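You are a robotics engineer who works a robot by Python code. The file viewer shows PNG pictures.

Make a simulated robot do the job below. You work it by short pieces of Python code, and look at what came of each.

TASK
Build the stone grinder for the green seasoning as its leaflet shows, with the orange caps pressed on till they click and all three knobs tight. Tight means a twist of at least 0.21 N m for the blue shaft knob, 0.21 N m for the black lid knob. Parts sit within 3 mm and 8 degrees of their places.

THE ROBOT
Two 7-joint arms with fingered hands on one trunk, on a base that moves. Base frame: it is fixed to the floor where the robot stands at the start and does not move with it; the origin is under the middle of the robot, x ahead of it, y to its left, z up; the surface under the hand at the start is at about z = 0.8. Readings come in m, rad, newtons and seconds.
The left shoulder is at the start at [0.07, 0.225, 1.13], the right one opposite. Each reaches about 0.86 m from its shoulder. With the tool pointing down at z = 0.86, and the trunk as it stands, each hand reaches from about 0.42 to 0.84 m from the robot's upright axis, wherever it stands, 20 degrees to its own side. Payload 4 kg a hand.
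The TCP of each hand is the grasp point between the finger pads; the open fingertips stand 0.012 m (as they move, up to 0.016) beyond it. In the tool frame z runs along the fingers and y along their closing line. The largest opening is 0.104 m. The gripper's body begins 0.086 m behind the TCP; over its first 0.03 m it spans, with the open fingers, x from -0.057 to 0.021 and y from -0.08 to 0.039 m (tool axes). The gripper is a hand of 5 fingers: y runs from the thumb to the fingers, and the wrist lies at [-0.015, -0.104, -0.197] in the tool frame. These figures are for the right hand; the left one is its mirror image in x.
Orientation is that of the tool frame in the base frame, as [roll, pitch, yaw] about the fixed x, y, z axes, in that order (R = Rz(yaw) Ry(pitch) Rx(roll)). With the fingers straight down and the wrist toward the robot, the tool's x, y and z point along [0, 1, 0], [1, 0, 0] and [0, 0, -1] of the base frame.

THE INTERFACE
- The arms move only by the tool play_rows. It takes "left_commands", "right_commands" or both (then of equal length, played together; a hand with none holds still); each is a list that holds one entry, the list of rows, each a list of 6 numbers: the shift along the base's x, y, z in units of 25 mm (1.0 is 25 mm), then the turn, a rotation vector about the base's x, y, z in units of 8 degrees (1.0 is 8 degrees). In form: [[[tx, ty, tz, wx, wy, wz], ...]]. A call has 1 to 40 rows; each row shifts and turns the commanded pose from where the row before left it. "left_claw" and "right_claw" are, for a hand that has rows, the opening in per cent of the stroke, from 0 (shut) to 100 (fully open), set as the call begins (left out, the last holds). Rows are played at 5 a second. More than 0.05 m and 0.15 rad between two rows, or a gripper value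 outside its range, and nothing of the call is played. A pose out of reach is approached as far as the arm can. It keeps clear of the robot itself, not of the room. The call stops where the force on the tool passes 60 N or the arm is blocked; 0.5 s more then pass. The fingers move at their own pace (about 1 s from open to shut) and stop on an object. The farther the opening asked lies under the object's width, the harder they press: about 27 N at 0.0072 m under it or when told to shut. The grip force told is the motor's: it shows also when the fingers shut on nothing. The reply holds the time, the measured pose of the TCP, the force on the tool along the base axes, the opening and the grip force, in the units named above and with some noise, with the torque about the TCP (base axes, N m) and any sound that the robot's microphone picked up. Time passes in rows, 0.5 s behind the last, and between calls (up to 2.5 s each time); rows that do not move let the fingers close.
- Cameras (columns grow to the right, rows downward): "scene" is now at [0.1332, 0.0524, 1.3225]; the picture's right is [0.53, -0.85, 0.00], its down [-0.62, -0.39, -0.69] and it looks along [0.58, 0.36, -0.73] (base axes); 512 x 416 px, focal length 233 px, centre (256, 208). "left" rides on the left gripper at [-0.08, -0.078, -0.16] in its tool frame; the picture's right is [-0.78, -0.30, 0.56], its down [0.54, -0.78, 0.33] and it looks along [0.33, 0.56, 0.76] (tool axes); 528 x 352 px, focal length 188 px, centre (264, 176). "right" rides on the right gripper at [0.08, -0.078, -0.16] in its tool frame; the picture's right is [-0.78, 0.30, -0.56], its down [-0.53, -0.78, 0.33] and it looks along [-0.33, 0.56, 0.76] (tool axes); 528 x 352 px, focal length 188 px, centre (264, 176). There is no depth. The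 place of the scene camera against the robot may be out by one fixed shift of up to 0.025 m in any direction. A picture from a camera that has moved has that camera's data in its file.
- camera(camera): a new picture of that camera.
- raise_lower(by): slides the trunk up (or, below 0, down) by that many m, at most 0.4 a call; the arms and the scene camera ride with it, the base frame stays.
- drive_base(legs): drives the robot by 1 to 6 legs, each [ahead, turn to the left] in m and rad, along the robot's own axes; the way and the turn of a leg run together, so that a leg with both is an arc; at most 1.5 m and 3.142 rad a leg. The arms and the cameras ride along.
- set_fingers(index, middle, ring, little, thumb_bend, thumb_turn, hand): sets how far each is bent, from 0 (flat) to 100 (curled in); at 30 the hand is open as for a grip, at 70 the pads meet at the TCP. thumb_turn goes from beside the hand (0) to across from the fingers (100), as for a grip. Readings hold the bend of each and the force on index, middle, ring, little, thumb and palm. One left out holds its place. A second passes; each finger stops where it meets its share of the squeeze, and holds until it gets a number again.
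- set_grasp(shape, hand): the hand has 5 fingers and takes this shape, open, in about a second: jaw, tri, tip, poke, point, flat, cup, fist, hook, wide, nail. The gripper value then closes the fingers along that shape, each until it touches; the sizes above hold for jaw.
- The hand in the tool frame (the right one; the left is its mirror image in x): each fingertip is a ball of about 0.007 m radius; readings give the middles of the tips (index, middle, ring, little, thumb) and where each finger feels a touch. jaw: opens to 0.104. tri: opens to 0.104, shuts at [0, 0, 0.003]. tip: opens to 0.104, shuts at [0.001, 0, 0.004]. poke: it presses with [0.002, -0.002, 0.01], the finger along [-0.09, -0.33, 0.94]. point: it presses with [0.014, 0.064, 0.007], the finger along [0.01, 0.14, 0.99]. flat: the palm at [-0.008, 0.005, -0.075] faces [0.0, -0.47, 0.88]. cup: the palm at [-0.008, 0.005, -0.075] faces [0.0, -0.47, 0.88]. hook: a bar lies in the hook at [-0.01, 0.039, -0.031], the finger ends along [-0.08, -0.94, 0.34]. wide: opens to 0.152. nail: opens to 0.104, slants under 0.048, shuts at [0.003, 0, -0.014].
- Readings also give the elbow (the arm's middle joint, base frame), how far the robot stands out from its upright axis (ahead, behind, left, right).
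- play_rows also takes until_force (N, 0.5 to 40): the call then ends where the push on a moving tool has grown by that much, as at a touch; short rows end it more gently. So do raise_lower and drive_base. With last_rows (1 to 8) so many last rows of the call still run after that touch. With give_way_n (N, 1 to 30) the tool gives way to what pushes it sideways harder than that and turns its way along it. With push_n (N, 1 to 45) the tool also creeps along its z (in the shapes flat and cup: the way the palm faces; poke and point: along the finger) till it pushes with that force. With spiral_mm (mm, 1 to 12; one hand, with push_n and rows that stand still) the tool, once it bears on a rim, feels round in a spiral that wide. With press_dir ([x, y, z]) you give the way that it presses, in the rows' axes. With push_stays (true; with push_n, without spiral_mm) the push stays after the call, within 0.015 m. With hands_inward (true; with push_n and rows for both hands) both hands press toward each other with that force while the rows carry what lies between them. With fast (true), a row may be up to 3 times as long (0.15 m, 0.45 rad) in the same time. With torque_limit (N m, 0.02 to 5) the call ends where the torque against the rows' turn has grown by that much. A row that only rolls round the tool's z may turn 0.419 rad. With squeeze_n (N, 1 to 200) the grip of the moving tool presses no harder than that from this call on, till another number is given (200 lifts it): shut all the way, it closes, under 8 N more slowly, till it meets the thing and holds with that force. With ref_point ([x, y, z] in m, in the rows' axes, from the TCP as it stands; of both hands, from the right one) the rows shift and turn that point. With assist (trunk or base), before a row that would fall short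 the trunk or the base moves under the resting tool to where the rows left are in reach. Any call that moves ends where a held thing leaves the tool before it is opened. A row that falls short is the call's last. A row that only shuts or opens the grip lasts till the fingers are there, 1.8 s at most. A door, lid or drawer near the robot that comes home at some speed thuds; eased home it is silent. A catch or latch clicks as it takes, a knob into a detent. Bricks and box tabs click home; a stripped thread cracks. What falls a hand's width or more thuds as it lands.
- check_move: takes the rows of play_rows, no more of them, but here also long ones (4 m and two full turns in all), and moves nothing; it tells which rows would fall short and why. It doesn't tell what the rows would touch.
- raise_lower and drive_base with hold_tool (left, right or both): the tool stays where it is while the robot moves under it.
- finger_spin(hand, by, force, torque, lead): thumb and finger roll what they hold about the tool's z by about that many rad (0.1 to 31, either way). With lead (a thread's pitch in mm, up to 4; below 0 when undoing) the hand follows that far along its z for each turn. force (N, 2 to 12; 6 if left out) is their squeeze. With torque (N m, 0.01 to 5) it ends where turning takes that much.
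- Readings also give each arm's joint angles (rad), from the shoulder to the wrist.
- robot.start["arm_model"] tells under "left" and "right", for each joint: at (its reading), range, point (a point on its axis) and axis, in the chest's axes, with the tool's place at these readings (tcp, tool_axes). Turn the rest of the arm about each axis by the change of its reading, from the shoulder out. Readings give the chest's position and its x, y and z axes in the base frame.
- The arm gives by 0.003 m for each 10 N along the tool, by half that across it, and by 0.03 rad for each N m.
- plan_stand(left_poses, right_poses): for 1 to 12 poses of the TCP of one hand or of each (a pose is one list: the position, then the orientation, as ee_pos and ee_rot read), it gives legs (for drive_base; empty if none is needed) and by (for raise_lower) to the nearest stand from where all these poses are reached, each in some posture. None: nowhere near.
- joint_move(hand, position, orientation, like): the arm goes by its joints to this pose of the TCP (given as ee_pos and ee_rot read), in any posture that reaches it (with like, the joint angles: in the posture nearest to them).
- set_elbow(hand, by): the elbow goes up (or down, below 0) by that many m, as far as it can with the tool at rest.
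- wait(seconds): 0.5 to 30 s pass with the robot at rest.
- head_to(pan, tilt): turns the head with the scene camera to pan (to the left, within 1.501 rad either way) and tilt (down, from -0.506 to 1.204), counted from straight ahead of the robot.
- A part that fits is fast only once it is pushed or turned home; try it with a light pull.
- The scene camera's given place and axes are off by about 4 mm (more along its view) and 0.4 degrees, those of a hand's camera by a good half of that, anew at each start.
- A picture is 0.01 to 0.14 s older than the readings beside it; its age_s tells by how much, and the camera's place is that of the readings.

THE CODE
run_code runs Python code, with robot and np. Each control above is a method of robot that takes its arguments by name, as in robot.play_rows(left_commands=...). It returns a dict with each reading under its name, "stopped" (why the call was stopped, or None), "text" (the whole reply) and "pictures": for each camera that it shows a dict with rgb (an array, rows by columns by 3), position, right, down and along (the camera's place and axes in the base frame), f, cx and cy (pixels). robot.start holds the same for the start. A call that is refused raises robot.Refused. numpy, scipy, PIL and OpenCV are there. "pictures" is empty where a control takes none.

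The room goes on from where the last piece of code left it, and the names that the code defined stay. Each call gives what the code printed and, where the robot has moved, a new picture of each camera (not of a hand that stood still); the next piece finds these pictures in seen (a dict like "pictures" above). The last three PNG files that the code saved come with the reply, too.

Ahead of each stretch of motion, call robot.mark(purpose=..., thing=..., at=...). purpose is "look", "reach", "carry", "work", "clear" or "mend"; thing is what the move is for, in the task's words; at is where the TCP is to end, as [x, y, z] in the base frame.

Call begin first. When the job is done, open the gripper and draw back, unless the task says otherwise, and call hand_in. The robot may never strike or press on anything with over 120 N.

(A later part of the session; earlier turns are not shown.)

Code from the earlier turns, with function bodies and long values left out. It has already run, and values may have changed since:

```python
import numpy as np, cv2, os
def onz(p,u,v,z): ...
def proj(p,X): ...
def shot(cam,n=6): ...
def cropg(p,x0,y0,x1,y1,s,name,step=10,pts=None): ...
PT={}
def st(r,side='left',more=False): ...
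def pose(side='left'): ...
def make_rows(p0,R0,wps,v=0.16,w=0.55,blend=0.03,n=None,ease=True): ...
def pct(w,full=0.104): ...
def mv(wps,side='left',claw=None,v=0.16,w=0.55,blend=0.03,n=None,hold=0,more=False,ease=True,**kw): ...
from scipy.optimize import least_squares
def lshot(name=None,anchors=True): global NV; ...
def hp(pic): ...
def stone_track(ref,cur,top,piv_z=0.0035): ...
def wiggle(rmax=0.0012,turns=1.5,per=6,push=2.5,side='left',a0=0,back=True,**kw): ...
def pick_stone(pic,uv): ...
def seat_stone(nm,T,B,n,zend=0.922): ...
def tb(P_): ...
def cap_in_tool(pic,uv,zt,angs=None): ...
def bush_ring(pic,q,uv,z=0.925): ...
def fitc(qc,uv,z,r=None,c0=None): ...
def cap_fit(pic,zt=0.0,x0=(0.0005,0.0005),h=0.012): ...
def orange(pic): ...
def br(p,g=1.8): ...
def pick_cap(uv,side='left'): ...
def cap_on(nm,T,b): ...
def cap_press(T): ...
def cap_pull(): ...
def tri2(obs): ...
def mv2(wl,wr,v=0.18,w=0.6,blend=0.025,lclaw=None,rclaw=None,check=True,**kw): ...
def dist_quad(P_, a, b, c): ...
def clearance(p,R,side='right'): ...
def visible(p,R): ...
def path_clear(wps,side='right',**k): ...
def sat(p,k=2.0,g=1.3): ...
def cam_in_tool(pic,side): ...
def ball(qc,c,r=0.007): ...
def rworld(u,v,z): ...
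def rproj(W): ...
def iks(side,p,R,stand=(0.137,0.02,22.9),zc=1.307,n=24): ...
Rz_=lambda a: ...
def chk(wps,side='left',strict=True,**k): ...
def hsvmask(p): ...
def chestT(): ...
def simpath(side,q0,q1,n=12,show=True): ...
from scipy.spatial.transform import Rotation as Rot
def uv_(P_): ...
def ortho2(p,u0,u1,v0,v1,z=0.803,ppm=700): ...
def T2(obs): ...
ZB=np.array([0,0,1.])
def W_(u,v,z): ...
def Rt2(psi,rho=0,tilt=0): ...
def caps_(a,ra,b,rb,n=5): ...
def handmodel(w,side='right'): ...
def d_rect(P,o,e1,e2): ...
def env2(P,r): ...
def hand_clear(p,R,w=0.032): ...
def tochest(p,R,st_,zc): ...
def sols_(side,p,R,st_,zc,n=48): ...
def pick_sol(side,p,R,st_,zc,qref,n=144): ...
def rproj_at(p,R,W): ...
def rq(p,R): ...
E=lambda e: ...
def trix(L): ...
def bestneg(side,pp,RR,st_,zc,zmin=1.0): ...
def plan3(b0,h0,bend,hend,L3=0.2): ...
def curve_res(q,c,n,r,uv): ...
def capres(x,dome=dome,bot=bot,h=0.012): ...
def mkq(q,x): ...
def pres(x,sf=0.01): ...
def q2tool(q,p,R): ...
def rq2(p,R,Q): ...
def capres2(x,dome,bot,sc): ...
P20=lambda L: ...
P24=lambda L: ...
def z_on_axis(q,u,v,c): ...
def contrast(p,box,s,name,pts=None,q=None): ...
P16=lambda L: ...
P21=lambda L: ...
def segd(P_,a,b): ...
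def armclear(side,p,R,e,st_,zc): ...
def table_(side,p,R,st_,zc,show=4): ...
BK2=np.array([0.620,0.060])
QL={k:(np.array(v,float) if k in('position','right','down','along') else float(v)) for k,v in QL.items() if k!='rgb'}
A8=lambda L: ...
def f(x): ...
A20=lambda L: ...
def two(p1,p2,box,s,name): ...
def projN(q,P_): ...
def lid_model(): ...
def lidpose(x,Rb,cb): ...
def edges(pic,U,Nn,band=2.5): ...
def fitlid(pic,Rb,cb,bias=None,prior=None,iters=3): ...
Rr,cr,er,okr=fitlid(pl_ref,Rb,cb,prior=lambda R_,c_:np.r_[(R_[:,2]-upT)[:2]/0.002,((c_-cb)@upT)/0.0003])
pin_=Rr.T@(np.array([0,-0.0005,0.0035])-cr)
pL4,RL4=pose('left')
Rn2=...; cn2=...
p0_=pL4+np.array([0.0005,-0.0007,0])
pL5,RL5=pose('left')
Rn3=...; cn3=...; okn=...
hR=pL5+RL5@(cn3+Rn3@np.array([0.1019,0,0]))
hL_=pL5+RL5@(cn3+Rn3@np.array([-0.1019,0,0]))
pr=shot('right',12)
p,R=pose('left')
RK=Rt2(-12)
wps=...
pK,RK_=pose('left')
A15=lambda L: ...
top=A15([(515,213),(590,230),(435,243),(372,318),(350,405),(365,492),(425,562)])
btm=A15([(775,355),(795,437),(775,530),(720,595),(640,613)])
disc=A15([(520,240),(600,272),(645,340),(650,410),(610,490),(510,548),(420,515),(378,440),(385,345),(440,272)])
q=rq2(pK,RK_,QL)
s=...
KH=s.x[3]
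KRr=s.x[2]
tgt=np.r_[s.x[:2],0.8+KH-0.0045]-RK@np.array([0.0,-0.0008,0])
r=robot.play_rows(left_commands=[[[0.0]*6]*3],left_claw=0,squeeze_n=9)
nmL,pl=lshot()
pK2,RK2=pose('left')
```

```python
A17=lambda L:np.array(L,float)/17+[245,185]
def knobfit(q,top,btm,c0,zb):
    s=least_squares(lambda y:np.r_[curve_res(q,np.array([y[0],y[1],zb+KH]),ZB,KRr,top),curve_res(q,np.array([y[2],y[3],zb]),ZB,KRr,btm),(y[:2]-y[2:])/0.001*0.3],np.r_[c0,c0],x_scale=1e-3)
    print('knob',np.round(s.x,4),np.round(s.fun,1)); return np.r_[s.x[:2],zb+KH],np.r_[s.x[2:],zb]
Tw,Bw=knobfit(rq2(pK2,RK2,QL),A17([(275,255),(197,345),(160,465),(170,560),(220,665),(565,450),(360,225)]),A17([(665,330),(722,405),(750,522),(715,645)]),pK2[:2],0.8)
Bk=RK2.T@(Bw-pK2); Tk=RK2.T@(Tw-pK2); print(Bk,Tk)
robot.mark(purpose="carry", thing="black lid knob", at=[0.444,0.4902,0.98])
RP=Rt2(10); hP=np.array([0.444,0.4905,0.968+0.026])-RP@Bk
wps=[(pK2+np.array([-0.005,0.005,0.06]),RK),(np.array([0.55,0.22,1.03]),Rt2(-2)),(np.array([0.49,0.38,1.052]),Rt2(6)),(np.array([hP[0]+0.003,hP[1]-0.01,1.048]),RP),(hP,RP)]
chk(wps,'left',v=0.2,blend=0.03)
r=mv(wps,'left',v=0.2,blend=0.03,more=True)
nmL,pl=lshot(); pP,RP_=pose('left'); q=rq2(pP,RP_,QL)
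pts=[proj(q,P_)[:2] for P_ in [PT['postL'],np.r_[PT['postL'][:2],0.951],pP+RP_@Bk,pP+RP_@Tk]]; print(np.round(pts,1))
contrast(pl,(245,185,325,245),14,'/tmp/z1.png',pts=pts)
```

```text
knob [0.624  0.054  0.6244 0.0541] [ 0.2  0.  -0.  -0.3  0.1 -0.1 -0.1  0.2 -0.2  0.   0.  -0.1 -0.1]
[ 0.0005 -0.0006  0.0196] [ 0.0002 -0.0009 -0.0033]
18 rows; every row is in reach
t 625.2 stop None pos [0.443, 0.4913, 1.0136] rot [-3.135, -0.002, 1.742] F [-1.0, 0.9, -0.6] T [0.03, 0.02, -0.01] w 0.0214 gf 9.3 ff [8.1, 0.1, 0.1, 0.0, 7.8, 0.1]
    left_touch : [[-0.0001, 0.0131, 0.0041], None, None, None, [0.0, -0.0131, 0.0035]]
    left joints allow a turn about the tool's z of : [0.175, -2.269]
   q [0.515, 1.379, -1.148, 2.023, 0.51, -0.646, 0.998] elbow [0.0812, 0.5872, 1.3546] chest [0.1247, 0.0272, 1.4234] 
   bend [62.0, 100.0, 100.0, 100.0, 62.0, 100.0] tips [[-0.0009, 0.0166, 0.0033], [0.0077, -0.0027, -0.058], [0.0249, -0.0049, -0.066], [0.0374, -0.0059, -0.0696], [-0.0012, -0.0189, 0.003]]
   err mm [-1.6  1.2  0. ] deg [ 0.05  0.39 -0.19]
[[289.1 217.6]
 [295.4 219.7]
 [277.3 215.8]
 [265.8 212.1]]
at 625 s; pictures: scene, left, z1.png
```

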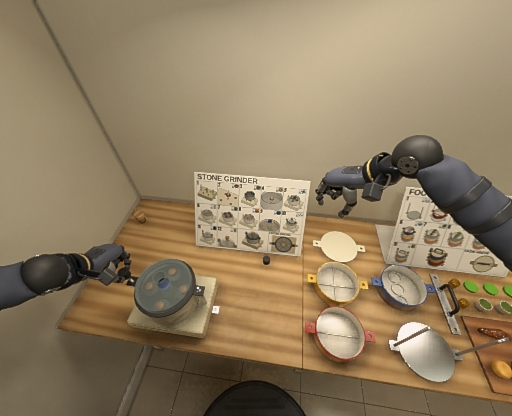

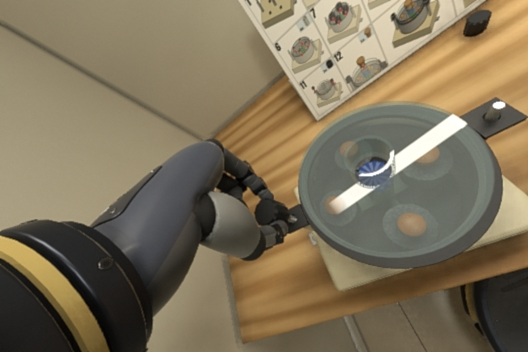

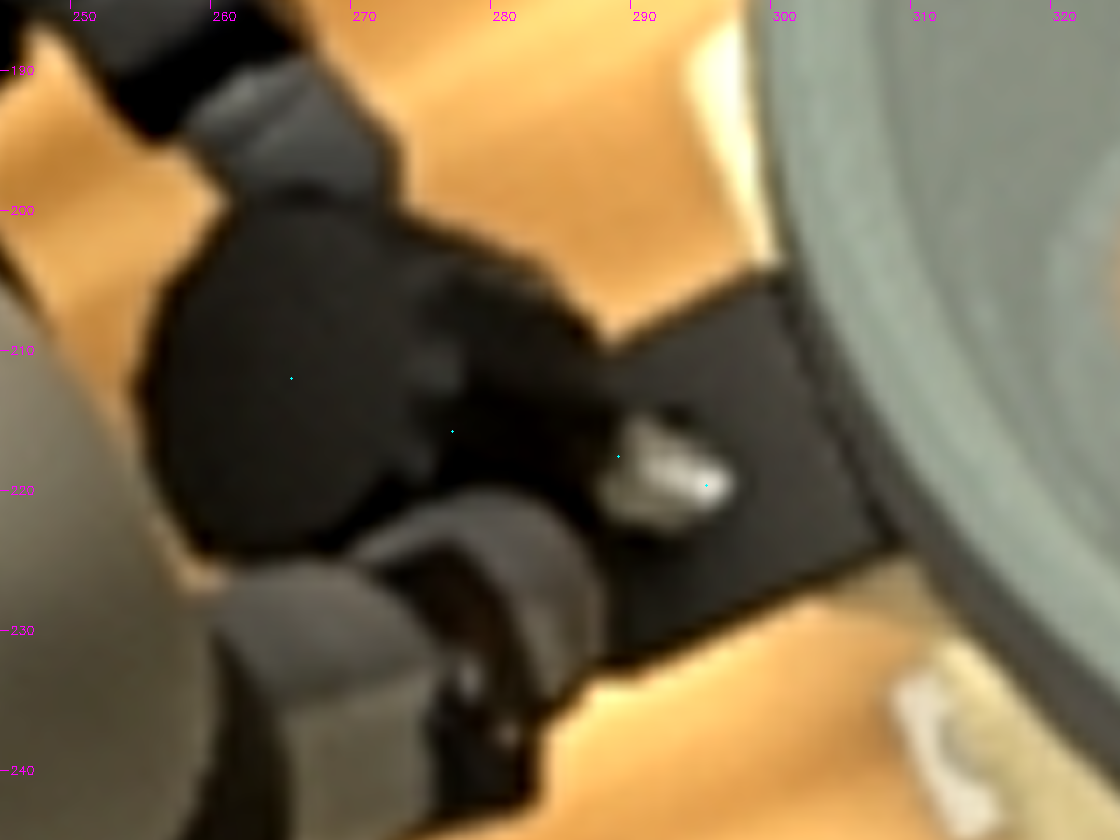

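```python
st_w=(onz(q,289.2,218.0,0.968)+onz(q,294.8,219.9,0.951))/2; Bw=pP+RP_@Bk; d=st_w-Bw; d[2]=0; print(st_w,Bw,d)
nk=(Tk-Bk)/np.linalg.norm(Tk-Bk); nk=(nk+RK2.T@ZB)/2; nk/=np.linalg.norm(nk)
RP2=Rot.from_rotvec(np.cross(RP_@nk,ZB)).as_matrix()@RP_; print(np.degrees(np.cross(RP_@nk,ZB)))
p0_=Bw+d-RP2@Bk
r=mv([(p0_+np.array([0,0,-0.021]),RP2)],'left',v=0.05,blend=0.002)
r=mv([(p0_+np.array([0,0,-0.044]),RP2)],'left',v=0.015,ease=False,blend=0.001,until_force=2.2,more=True)
nmL,pl=lshot(); pP2,RP2_=pose('left'); print('knob bottom',pP2+RP2_@Bk)
contrast(pl,(245,185,325,245),14,'/tmp/z1.png')
```

```text
[0.4438 0.4907 0.9595] [0.4422 0.4917 0.994 ] [ 0.0015 -0.0009  0.    ]
[-0.5014 -0.1108  0.    ]
t 626.6 stop None pos [0.4447, 0.4888, 0.9917] rot [-3.136, 0.008, 1.743] F [0.6, 0.5, -0.6] T [-0.04, -0.02, -0.01] w 0.0215 gf 9.1 ff [8.4, 0.0, 0.0, 0.0, 7.9, 0.0]
    left_touch : [[-0.0004, 0.0126, 0.0046], None, None, None, [-0.0008, -0.0147, 0.0032]]
    left joints allow a turn about the tool's z of : [0.175, -2.443]
   err mm [ 0.2 -1.7 -0.9] deg [-0.05 -0.04  0.06]
t 628.5 stop stopped in row 7 (left hand): the force on the tool changed by as much as was asked; the commanded pose now lies on the row's line, as far along as the tool got pos [0.445, 0.4897, 0.976] rot [-3.136, 0.008, 1.743] F [0.9, 0.4, 0.4] T [0.01, -0.01, 0.02] w 0.0214 gf 8.8 ff [8.7, 0.0, 0.1, 0.0, 8.1, 0.1]
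    left_touch : [[-0.0004, 0.0128, 0.0038], None, None, None, [0.0015, -0.0144, 0.0024]]
    left joints allow a turn about the tool's z of : [0.175, -2.443]
    stopped in row 7 (left hand) : the force on the tool changed by as much as was asked; the commanded pose now lies on the row's line, as far along as the tool got
   q [0.463, 1.309, -1.155, 1.932, 0.431, -0.593, 1.031] elbow [0.0901, 0.5811, 1.3341] chest [0.1247, 0.0274, 1.4234] 
   bend [62.0, 100.0, 100.0, 100.0, 62.0, 100.0] tips [[-0.0009, 0.0166, 0.0033], [0.0077, -0.0027, -0.058], [0.0249, -0.0049, -0.066], [0.0374, -0.0059, -0.0696], [-0.0012, -0.0189, 0.003]]
   err mm [ 0.5 -0.8  6.4] deg [-0.05 -0.04  0.06]
knob bottom [0.4443 0.4899 0.9564]
at 628 s; pictures: scene, left, z1.png
```

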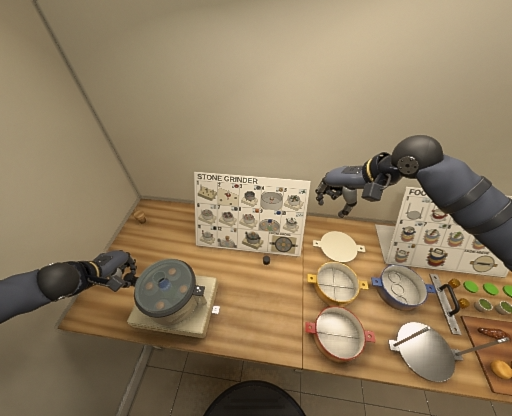

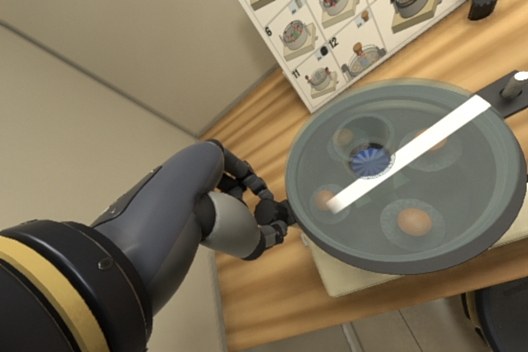

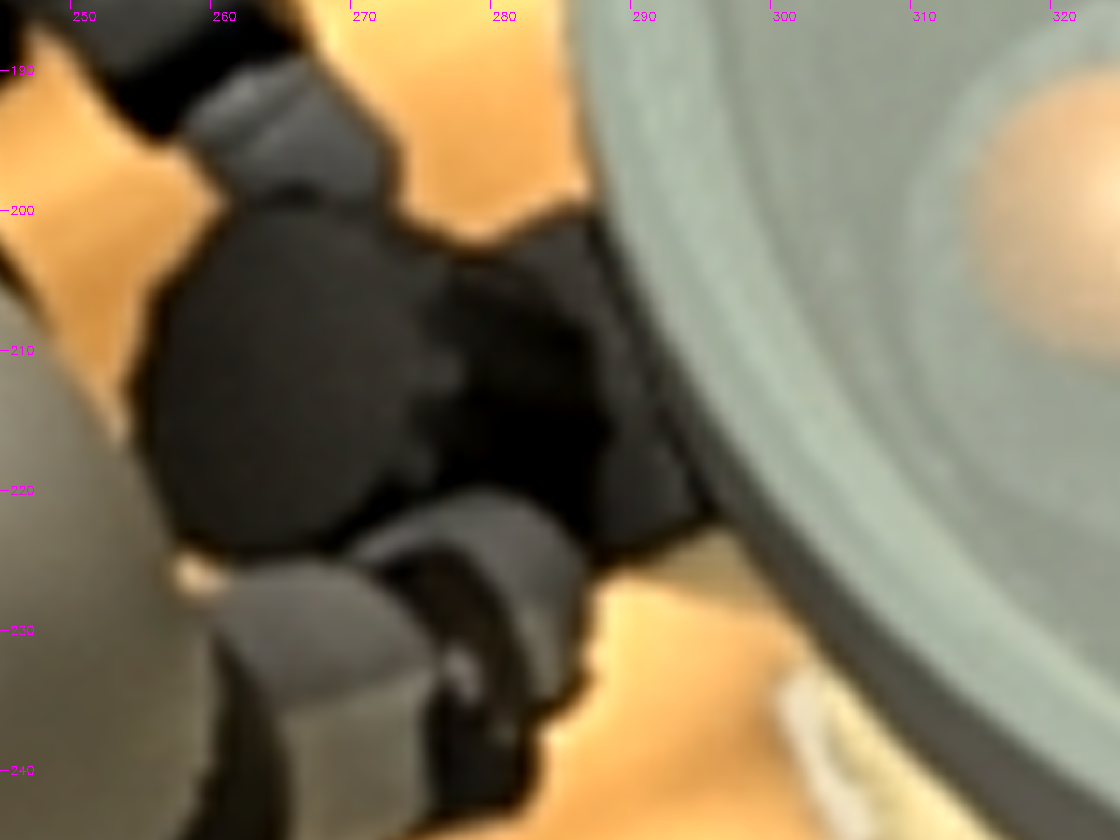

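```python
robot.mark(purpose="work", thing="black lid knob", at=[0.445,0.4897,0.970])
r=robot.finger_spin(hand='left',by=22,force=8,torque=0.07,lead=2.0); st(r,'left',True)
nmL,pl=lshot(); pP3,RP3=pose('left')
contrast(pl,(245,185,325,245),14,'/tmp/z1.png')
```

```text
t 672.2 stop the twist at the wrist rose to the torque asked for pos [0.4445, 0.4908, 0.9724] rot [-3.136, 0.008, 1.743] F [-1.6, -0.7, 0.5] T [0.0, -0.02, 0.02] w 0.0254 gf 0.0 ff [0.1, 0.0, 0.1, 0.0, 0.4, 0.0]
    left_touch : [None, None, None, None, [0.0088, -0.014, 0.0026]]
    fingers rolled : 15.324
    strokes : 22
   q [0.457, 1.299, -1.155, 1.918, 0.421, -0.586, 1.035] elbow [0.0916, 0.5792, 1.332] chest [0.1246, 0.0269, 1.4234] 
   bend [60.0, 95.0, 97.0, 98.0, 64.0, 100.0] tips [[-0.0098, 0.0193, 0.0047], [0.008, -0.0033, -0.0508], [0.0254, -0.0058, -0.0579], [0.0368, -0.0074, -0.065], [0.0089, -0.0204, 0.003]]
at 672 s; pictures: scene, left, z1.png
```

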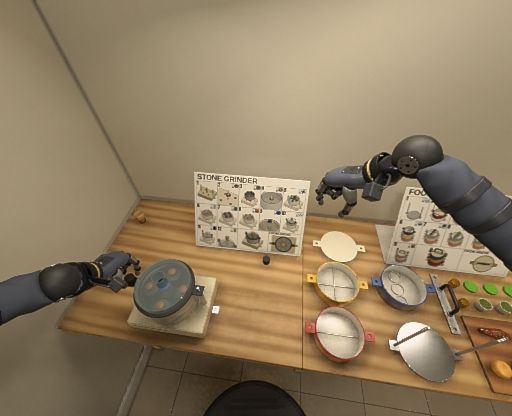

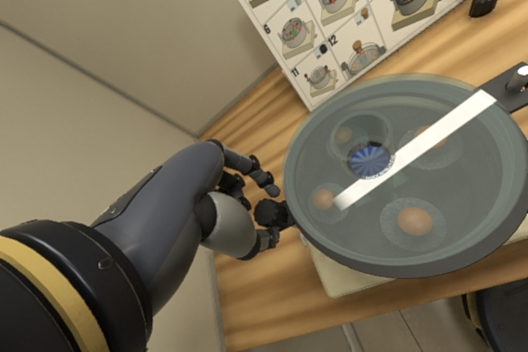

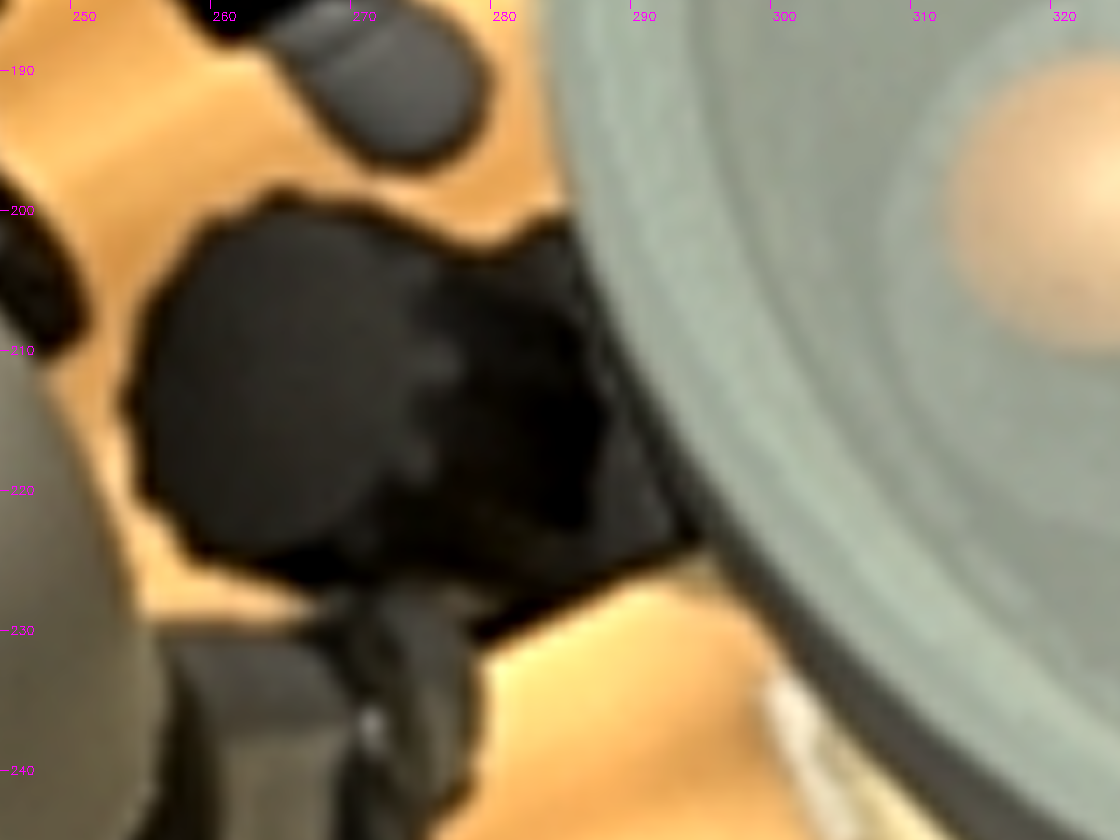

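```python
A14=lambda L:np.array(L,float)/14+[245,185]
q=rq2(pP3,RP3,QL)
top=A14([(283,186),(355,198),(205,222),(148,295),(118,405),(135,490),(190,560),(467,365)])
s=least_squares(lambda y:curve_res(q,np.array([y[0],y[1],0.951+KH]),ZB,y[2],top),[0.444,0.49,0.014],x_scale=1e-3); print(np.round(s.x,4),np.round(s.fun,1))
Rw1=Rt2(33); pw1=np.array([0.4442,0.4905,0.9708])-Rw1@np.array([0,-0.0008,0])
rows=[list(map(float,x)) for x in make_rows(pP3,RP3,[(pw1,Rw1)],v=0.03,w=0.6,blend=0.001)]
tw=[[0,0,0,0,0,-0.4]]*20
print(robot.check_move(left_commands=[rows+tw])['text'][:400])
```

```text
[0.4442 0.4925 0.0144] [ 0.  -0.5  0.2  0.1  0.2 -0.  -0.3  0.4]
every row is in reach
left fingertips at the last pose, as now bent (base frame): [[0.456, 0.472, 0.967], [0.447, 0.499, 1.022], [0.453, 0.515, 1.029], [0.458, 0.526, 1.036], [0.432, 0.509, 0.967]]
at 672 s; pictures: scene
```

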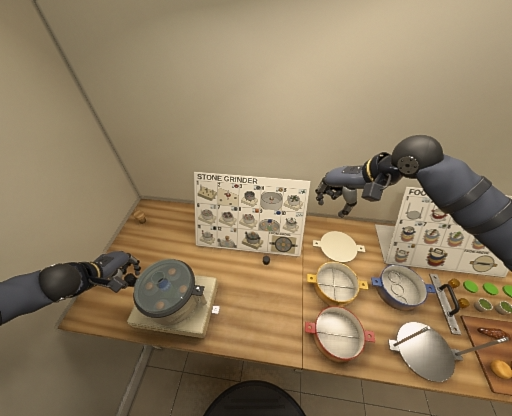

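```python
r=robot.play_rows(left_commands=[[[0.0]*6]+rows],left_claw=pct(0.035)); st(r,'left')
r=robot.play_rows(left_commands=[[[0.0]*6]*3],left_claw=0,squeeze_n=26); st(r,'left')
assert 0.014<r['left_grip_width']<0.03
nmL,pl0=lshot()
r=robot.play_rows(left_commands=[[[0,0,0,0,0,-0.35]]*22],torque_limit=0.27); st(r,'left',True)
nmL,pl=lshot(); p_,R_=pose('left'); print('psi',np.degrees(np.arctan2(R_[1,1],R_[0,1])))
two(pl0,pl,(245,185,305,245),13,'/tmp/z1.png')
```

```text
t 674.2 stop None pos [0.4445, 0.491, 0.9706] rot [3.139, 0.0, 2.149] F [0.1, -0.4, -0.6] T [0.01, 0.0, 0.02] w 0.0347 gf 0.0 ff [0.1, 0.0, 0.0, 0.1, 0.0, 0.1]
    left joints allow a turn about the tool's z of : [0.698, -2.094]
t 676.0 stop None pos [0.445, 0.4912, 0.9706] rot [3.138, 0.0, 2.146] F [1.2, 0.4, -0.5] T [0.02, -0.02, 0.02] w 0.019 gf 26.3 ff [25.2, 0.0, 0.0, 0.1, 23.9, 0.0]
    left_mean force : [0.59, 0.28, 0.18]
    left_touch : [[-0.0005, 0.0138, 0.0044], None, None, None, [0.0001, -0.0136, 0.0031]]
    right_mean force : [0.05, -0.06, -0.13]
    left joints allow a turn about the tool's z of : [0.698, -2.094]
t 683.1 stop stopped in row 22 (left hand): the torque grew by the amount asked; the commanded pose is now the measured one pos [0.4416, 0.4843, 0.9702] rot [3.139, 0.008, 1.096] F [-2.6, -3.2, 2.7] T [-0.09, -0.04, 0.24] w 0.0164 gf 26.0 ff [28.6, 0.0, 0.0, 0.1, 24.2, 0.0]
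    left_touch : [[-0.0007, 0.0106, 0.0009], None, None, None, [0.0009, -0.0115, 0.0025]]
    left joints allow a turn about the tool's z of : [2.793, 0.0]
    stopped in row 22 (left hand) : the torque grew by the amount asked; the commanded pose is now the measured one
   q [0.798, 1.314, -1.496, 1.73, 1.691, -0.347, -0.628] elbow [0.1129, 0.587, 1.3498] chest [0.1233, 0.0289, 1.4239] 
   bend [67.0, 100.0, 100.0, 100.0, 62.0, 100.0] tips [[-0.0006, 0.0119, 0.003], [0.0095, -0.0031, -0.0583], [0.0249, -0.0042, -0.0664], [0.0375, -0.0064, -0.0704], [-0.0018, -0.0157, 0.0016]]
psi -27.202637278807835
at 683 s; pictures: scene, left, _t.png, z1.png
```

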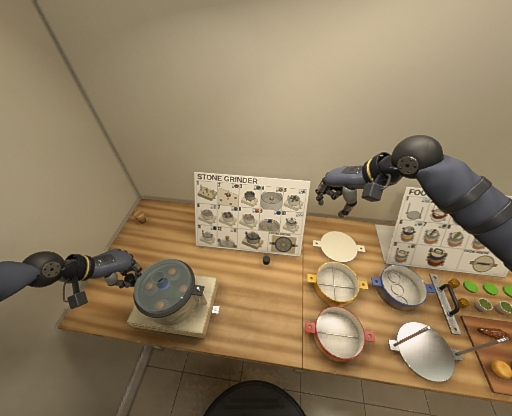

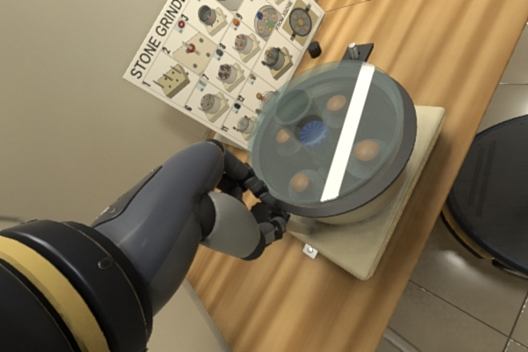

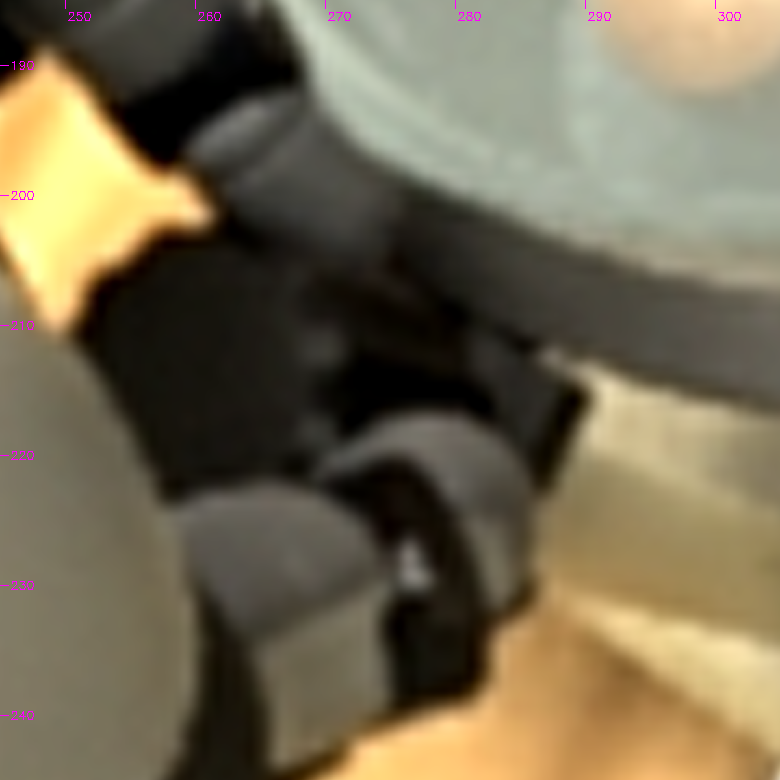

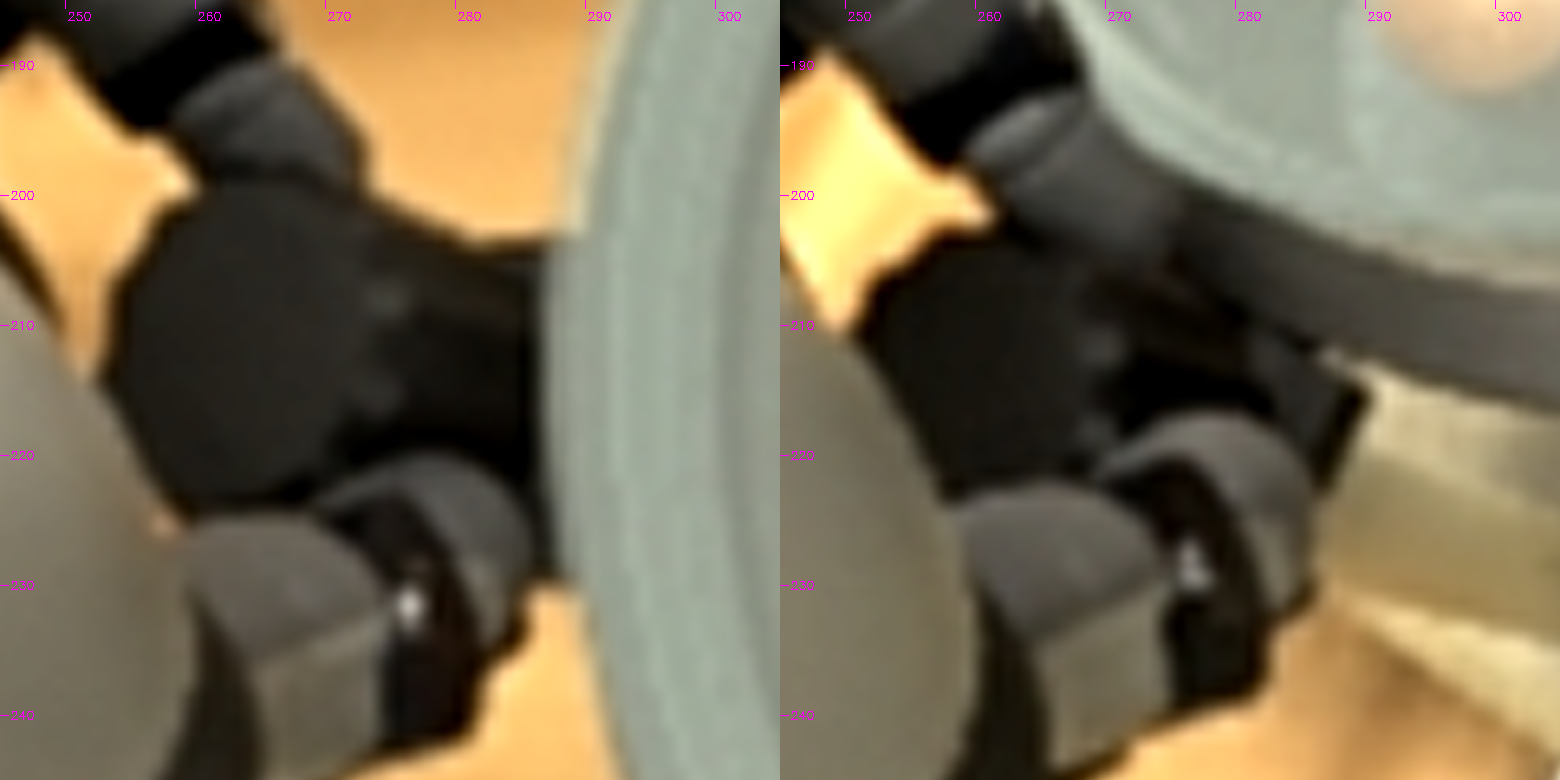

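```python
p,R=pose('left')
r=robot.play_rows(left_commands=[[[0.04,0.1,0,0,0,0],[0.05,0.11,0.02,0,0,0]]],left_claw=pct(0.033)); st(r,'left')
p,R=pose('left')
Rw1=Rt2(30); pw1=np.array([0.4444,0.4915,0.9708])-Rw1@np.array([0,-0.0008,0])
chk([(pw1,Rw1)],'left',v=0.03,w=0.7,blend=0.001)
r=mv([(pw1,Rw1)],'left',v=0.03,w=0.7,blend=0.001,more=True)
nmL,pl=lshot(); pP4,RP4=pose('left')
contrast(pl,(245,185,305,245),17,'/tmp/z1.png')
```

```text
t 684.7 stop None pos [0.4438, 0.4904, 0.9695] rot [3.141, 0.006, 1.088] F [0.1, -0.3, -0.1] T [0.01, -0.03, 0.01] w 0.0341 gf 0.1 ff [0.0, 0.1, 0.0, 0.0, 0.0, 0.0]
    left joints allow a turn about the tool's z of : [2.793, 0.0]
10 rows; every row is in reach
t 688.0 stop None pos [0.4469, 0.4925, 0.9712] rot [-3.141, 0.002, 2.095] F [0.3, -0.3, 0.7] T [-0.02, 0.04, 0.0] w 0.0338 gf 0.1 ff [0.0, 0.0, 0.0, 0.0, 0.0, 0.0]
    left joints allow a turn about the tool's z of : [0.524, -2.094]
   q [0.41, 1.227, -1.103, 1.972, 0.251, -0.902, 1.421] elbow [0.0984, 0.5714, 1.3094] chest [0.1237, 0.0285, 1.4239] 
   bend [56.0, 93.0, 95.0, 96.0, 56.0, 100.0] tips [[-0.0004, 0.0245, 0.0037], [0.0098, -0.0041, -0.0476], [0.0257, -0.0072, -0.0557], [0.0372, -0.0085, -0.0616], [-0.0003, -0.0254, 0.0028]]
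   err mm [1.8 0.6 0.4] deg [-0.12 -0.03  0.03]
at 688 s; pictures: scene, left, z1.png
```

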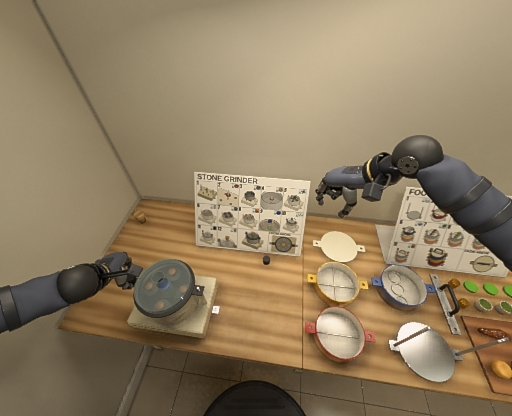

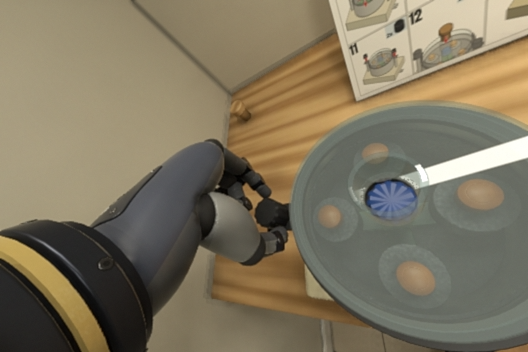

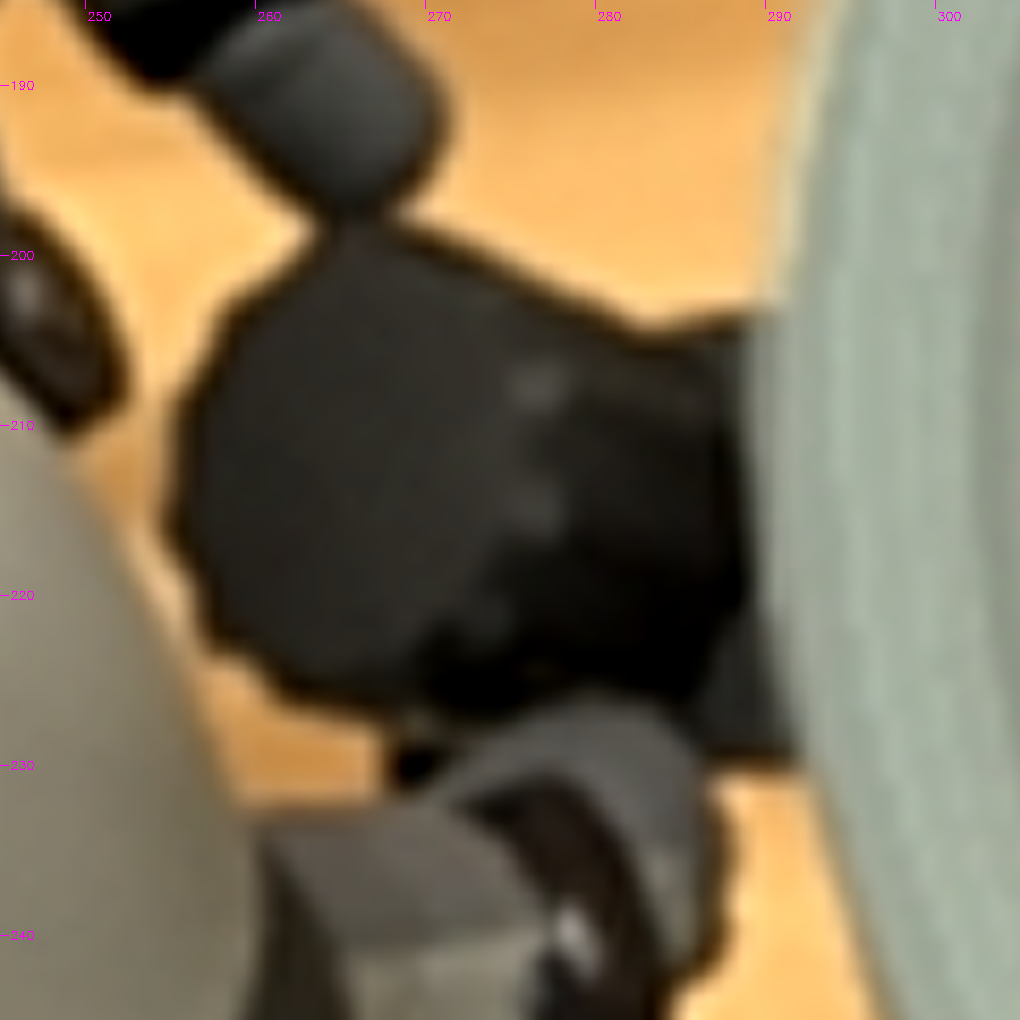

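```python
r=robot.play_rows(left_commands=[[[0.015,-0.028,0,0,0,0]]+[[0.0]*6]*3],left_claw=0,squeeze_n=26); st(r,'left')
nmL,pl0=lshot()
r=robot.play_rows(left_commands=[[[0,0,0,0,0,-0.3]]*14],torque_limit=0.28); st(r,'left',True)
nmL,pl=lshot(); p_,R_=pose('left'); print('psi',np.degrees(np.arctan2(R_[1,1],R_[0,1])))
two(pl0,pl,(245,185,305,245),13,'/tmp/z1.png')
```

```text
t 689.9 stop None pos [0.4458, 0.4919, 0.9706] rot [-3.141, 0.003, 2.095] F [0.3, -0.8, 0.8] T [0.01, 0.02, -0.03] w 0.0205 gf 11.6 ff [13.7, 0.1, 0.1, 0.0, 13.2, 0.0]
    left_mean force : [0.28, -0.82, 0.08]
    left_touch : [[0.0004, 0.0124, 0.0045], None, None, None, [0.0013, -0.0152, 0.0031]]
    right_mean force : [-0.05, 0.07, -0.01]
    left joints allow a turn about the tool's z of : [0.524, -2.094]
t 693.5 stop None pos [0.4479, 0.4871, 0.9706] rot [3.14, 0.006, 1.506] F [-0.5, -10.8, 0.6] T [-0.01, -0.02, 0.06] w 0.0165 gf 25.8 ff [20.8, 0.0, 0.0, 0.1, 23.4, 0.1]
    left_touch : [[0.0007, 0.0076, 0.003], None, None, None, [-0.0035, -0.0134, 0.0018]]
    left joints allow a turn about the tool's z of : [0.0, -2.618]
   q [0.579, 1.318, -1.286, 1.854, 0.67, -0.403, 0.642] elbow [0.0991, 0.5822, 1.3408] chest [0.1244, 0.0261, 1.4244] 
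   bend [67.0, 100.0, 100.0, 100.0, 61.0, 99.0] tips [[-0.0008, 0.0116, 0.0025], [0.0075, -0.0027, -0.0592], [0.0248, -0.0045, -0.0663], [0.0371, -0.0063, -0.0695], [-0.0063, -0.0168, 0.0013]]
psi -3.7120085421466666
at 693 s; pictures: scene, left, _t.png, z1.png
```

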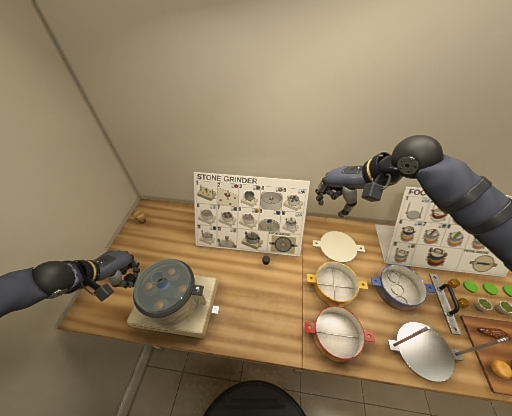

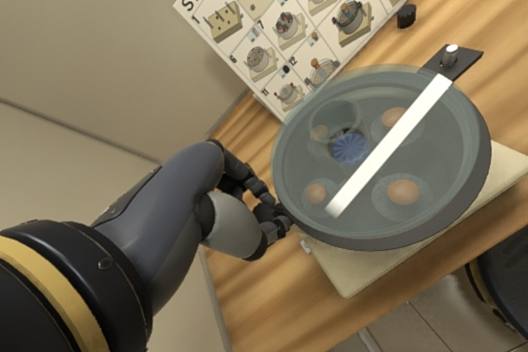

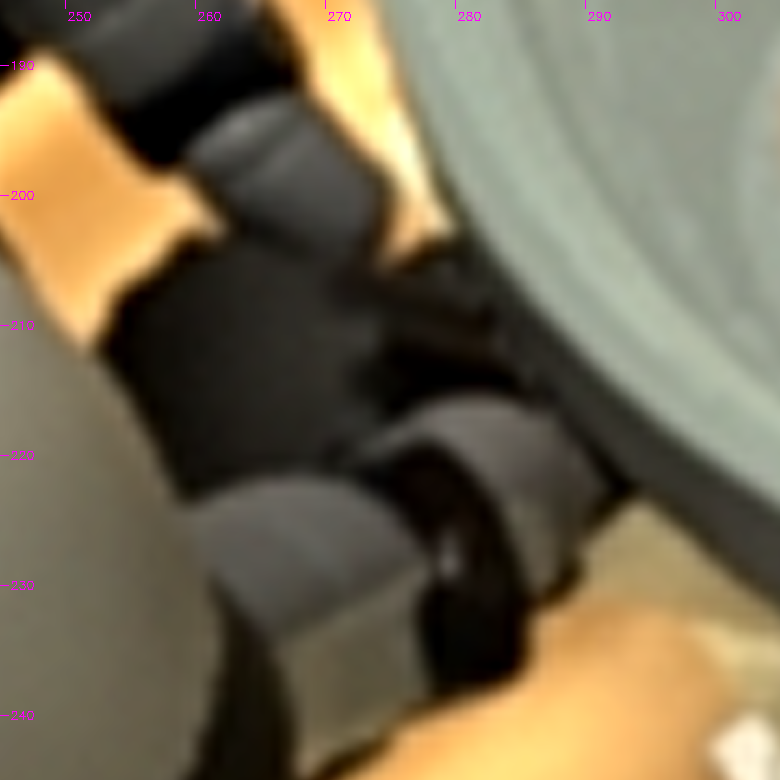

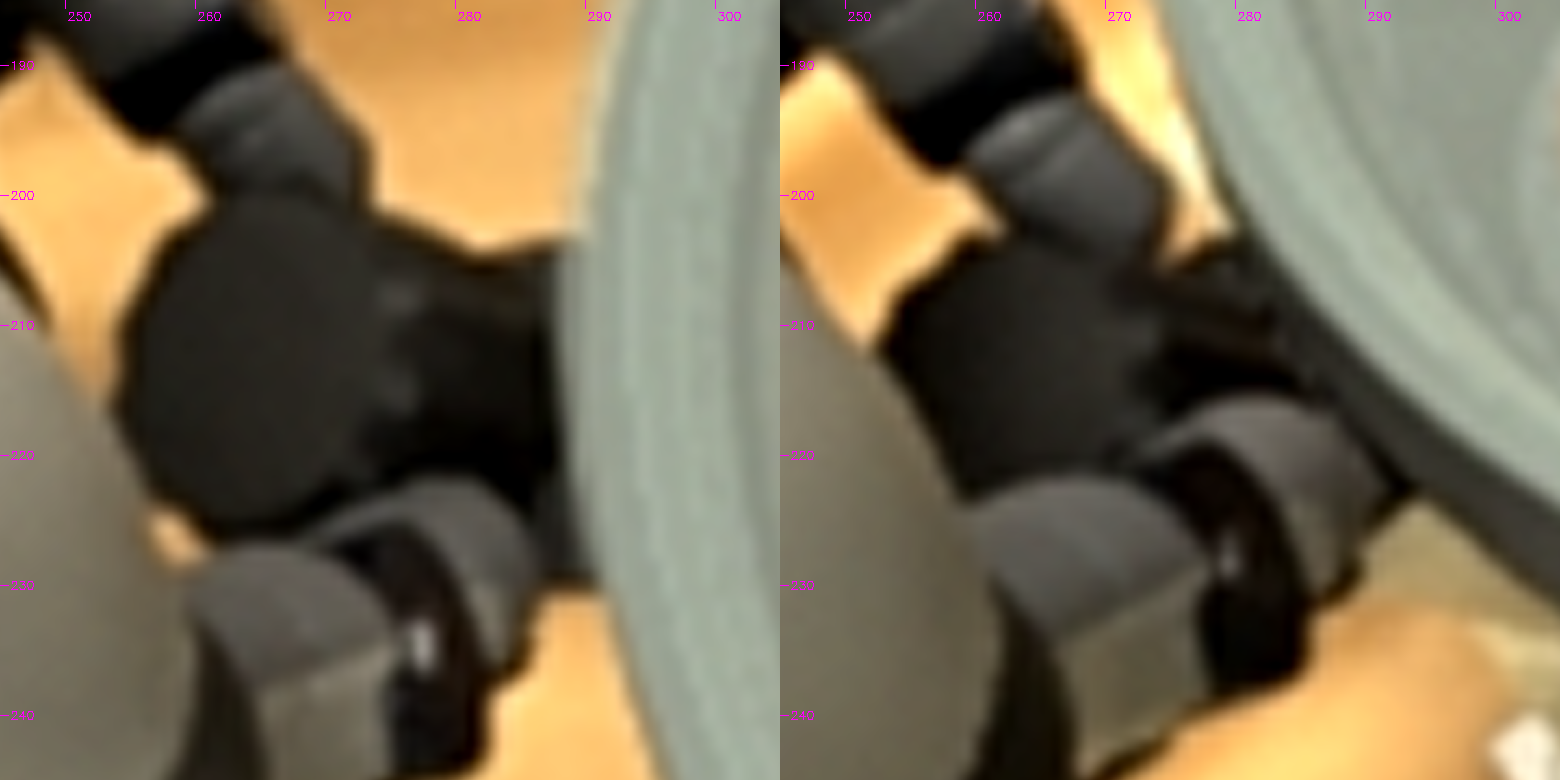

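```python
robot.mark(purpose="mend", thing="black lid knob", at=[0.4448,0.4912,0.971])
r=robot.play_rows(left_commands=[[[-0.04,0.06,0,0,0,0]]],left_claw=pct(0.034)); st(r,'left')
p,R=pose('left')
Rw1=Rt2(36); pw1=np.array([0.4445,0.4912,0.996])
wps=[(p+np.array([0,0.001,0.014]),R),(pw1,Rw1)]
chk(wps,'left',v=0.06,w=0.7,blend=0.003)
r=mv(wps,'left',v=0.06,w=0.7,blend=0.003)
r=robot.set_grasp(shape='tri',hand='left'); st(r,'left',True)
nmL,pl=lshot(); pP5,RP5=pose('left')
contrast(pl,(235,160,325,270),10,'/tmp/z1.png')
```

```text
t 694.1 stop None pos [0.4469, 0.4901, 0.9716] rot [3.139, 0.004, 1.506] F [0.6, -5.2, 0.1] T [-0.03, 0.02, -0.02] w 0.0227 gf 0.1 ff [2.7, 0.0, 0.0, 0.0, 2.2, 0.0]
    left_touch : [[0.0017, 0.0107, 0.0039], None, None, None, [-0.004, -0.0152, 0.0021]]
    left joints allow a turn about the tool's z of : [0.0, -2.618]
9 rows; every row is in reach
t 696.3 stop None pos [0.4426, 0.4959, 0.9949] rot [-3.141, -0.002, 2.2] F [0.1, 0.6, -0.7] T [-0.01, 0.01, 0.01] w 0.0356 gf 0.0 ff [0.0, 0.0, 0.0, 0.1, 0.0, 0.1]
    left joints allow a turn about the tool's z of : [0.698, -1.92]
   err mm [-1.9  4.7 -1.1] deg [0.07 0.09 0.05]
t 697.2 stop None pos [0.4427, 0.4957, 0.9948] rot [-3.141, 0.0, 2.199] F [-0.2, 0.3, 0.3] T [0.0, 0.01, 0.02] w 0.0971 gf 0.0 ff [0.1, 0.0, 0.0, 0.0, 0.1, 0.1]
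   q [0.501, 1.265, -1.161, 2.046, 0.288, -1.019, 1.515] elbow [0.1007, 0.5774, 1.3248] chest [0.1227, 0.0287, 1.4217] 
   bend [31.0, 34.0, 95.0, 96.0, 33.0, 98.0] tips [[-0.0084, 0.057, 0.0026], [0.0096, 0.0538, 0.0053], [0.0252, -0.0065, -0.0557], [0.0363, -0.0081, -0.062], [-0.0004, -0.0588, 0.0029]]
at 697 s; pictures: scene, left, z1.png
```

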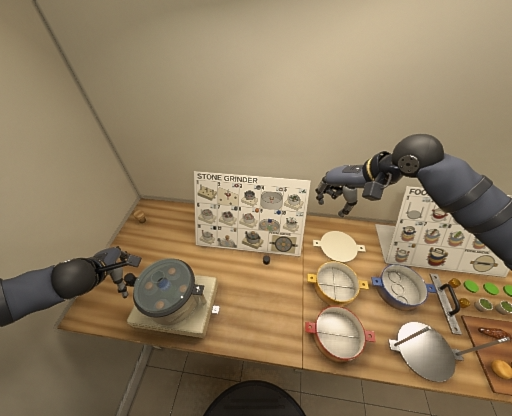

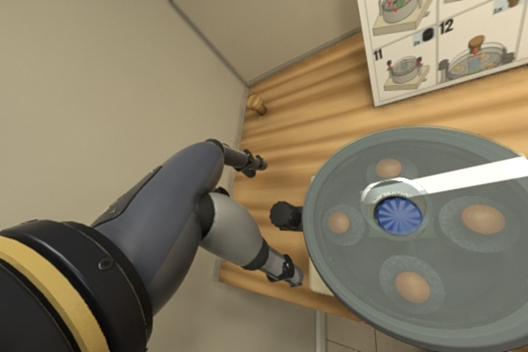

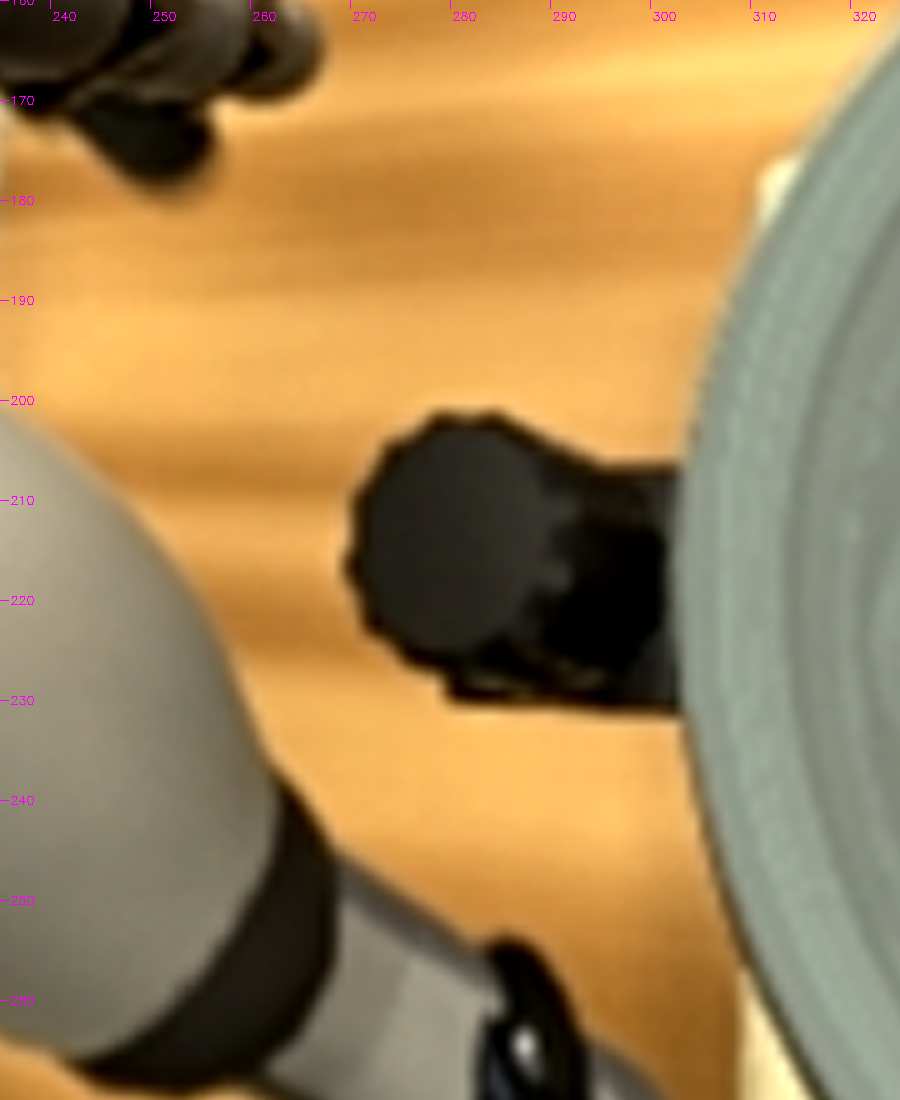

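```python
import inspect
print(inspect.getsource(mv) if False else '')
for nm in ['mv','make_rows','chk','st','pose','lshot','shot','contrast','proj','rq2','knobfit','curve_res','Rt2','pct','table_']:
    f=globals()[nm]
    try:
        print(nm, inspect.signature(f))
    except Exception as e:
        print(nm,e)
p,R=pose('left'); print(p,R)
nm,pic=lshot()
print(nm)
from PIL import Image
Image.fromarray(pic['rgb']).resize((1056,704),Image.LANCZOS).save('l_now.png')
r=robot.camera(camera='scene')
Image.fromarray(r['pictures']['scene']['rgb']).resize((1024,832),Image.LANCZOS).save('s_now.png')
print(r['text'])
```

```text
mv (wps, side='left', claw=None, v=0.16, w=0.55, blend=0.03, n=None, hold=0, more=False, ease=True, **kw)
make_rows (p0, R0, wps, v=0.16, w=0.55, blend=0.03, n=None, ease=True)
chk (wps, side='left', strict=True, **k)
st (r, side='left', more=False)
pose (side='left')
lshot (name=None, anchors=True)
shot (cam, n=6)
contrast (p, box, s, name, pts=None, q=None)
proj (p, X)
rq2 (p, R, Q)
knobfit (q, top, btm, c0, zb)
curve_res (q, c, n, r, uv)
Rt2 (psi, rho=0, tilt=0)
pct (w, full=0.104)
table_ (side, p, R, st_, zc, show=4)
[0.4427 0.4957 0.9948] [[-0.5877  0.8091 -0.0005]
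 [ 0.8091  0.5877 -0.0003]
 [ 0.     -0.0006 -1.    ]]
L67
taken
at 700 s; pictures: l_now.png, s_now.png
```

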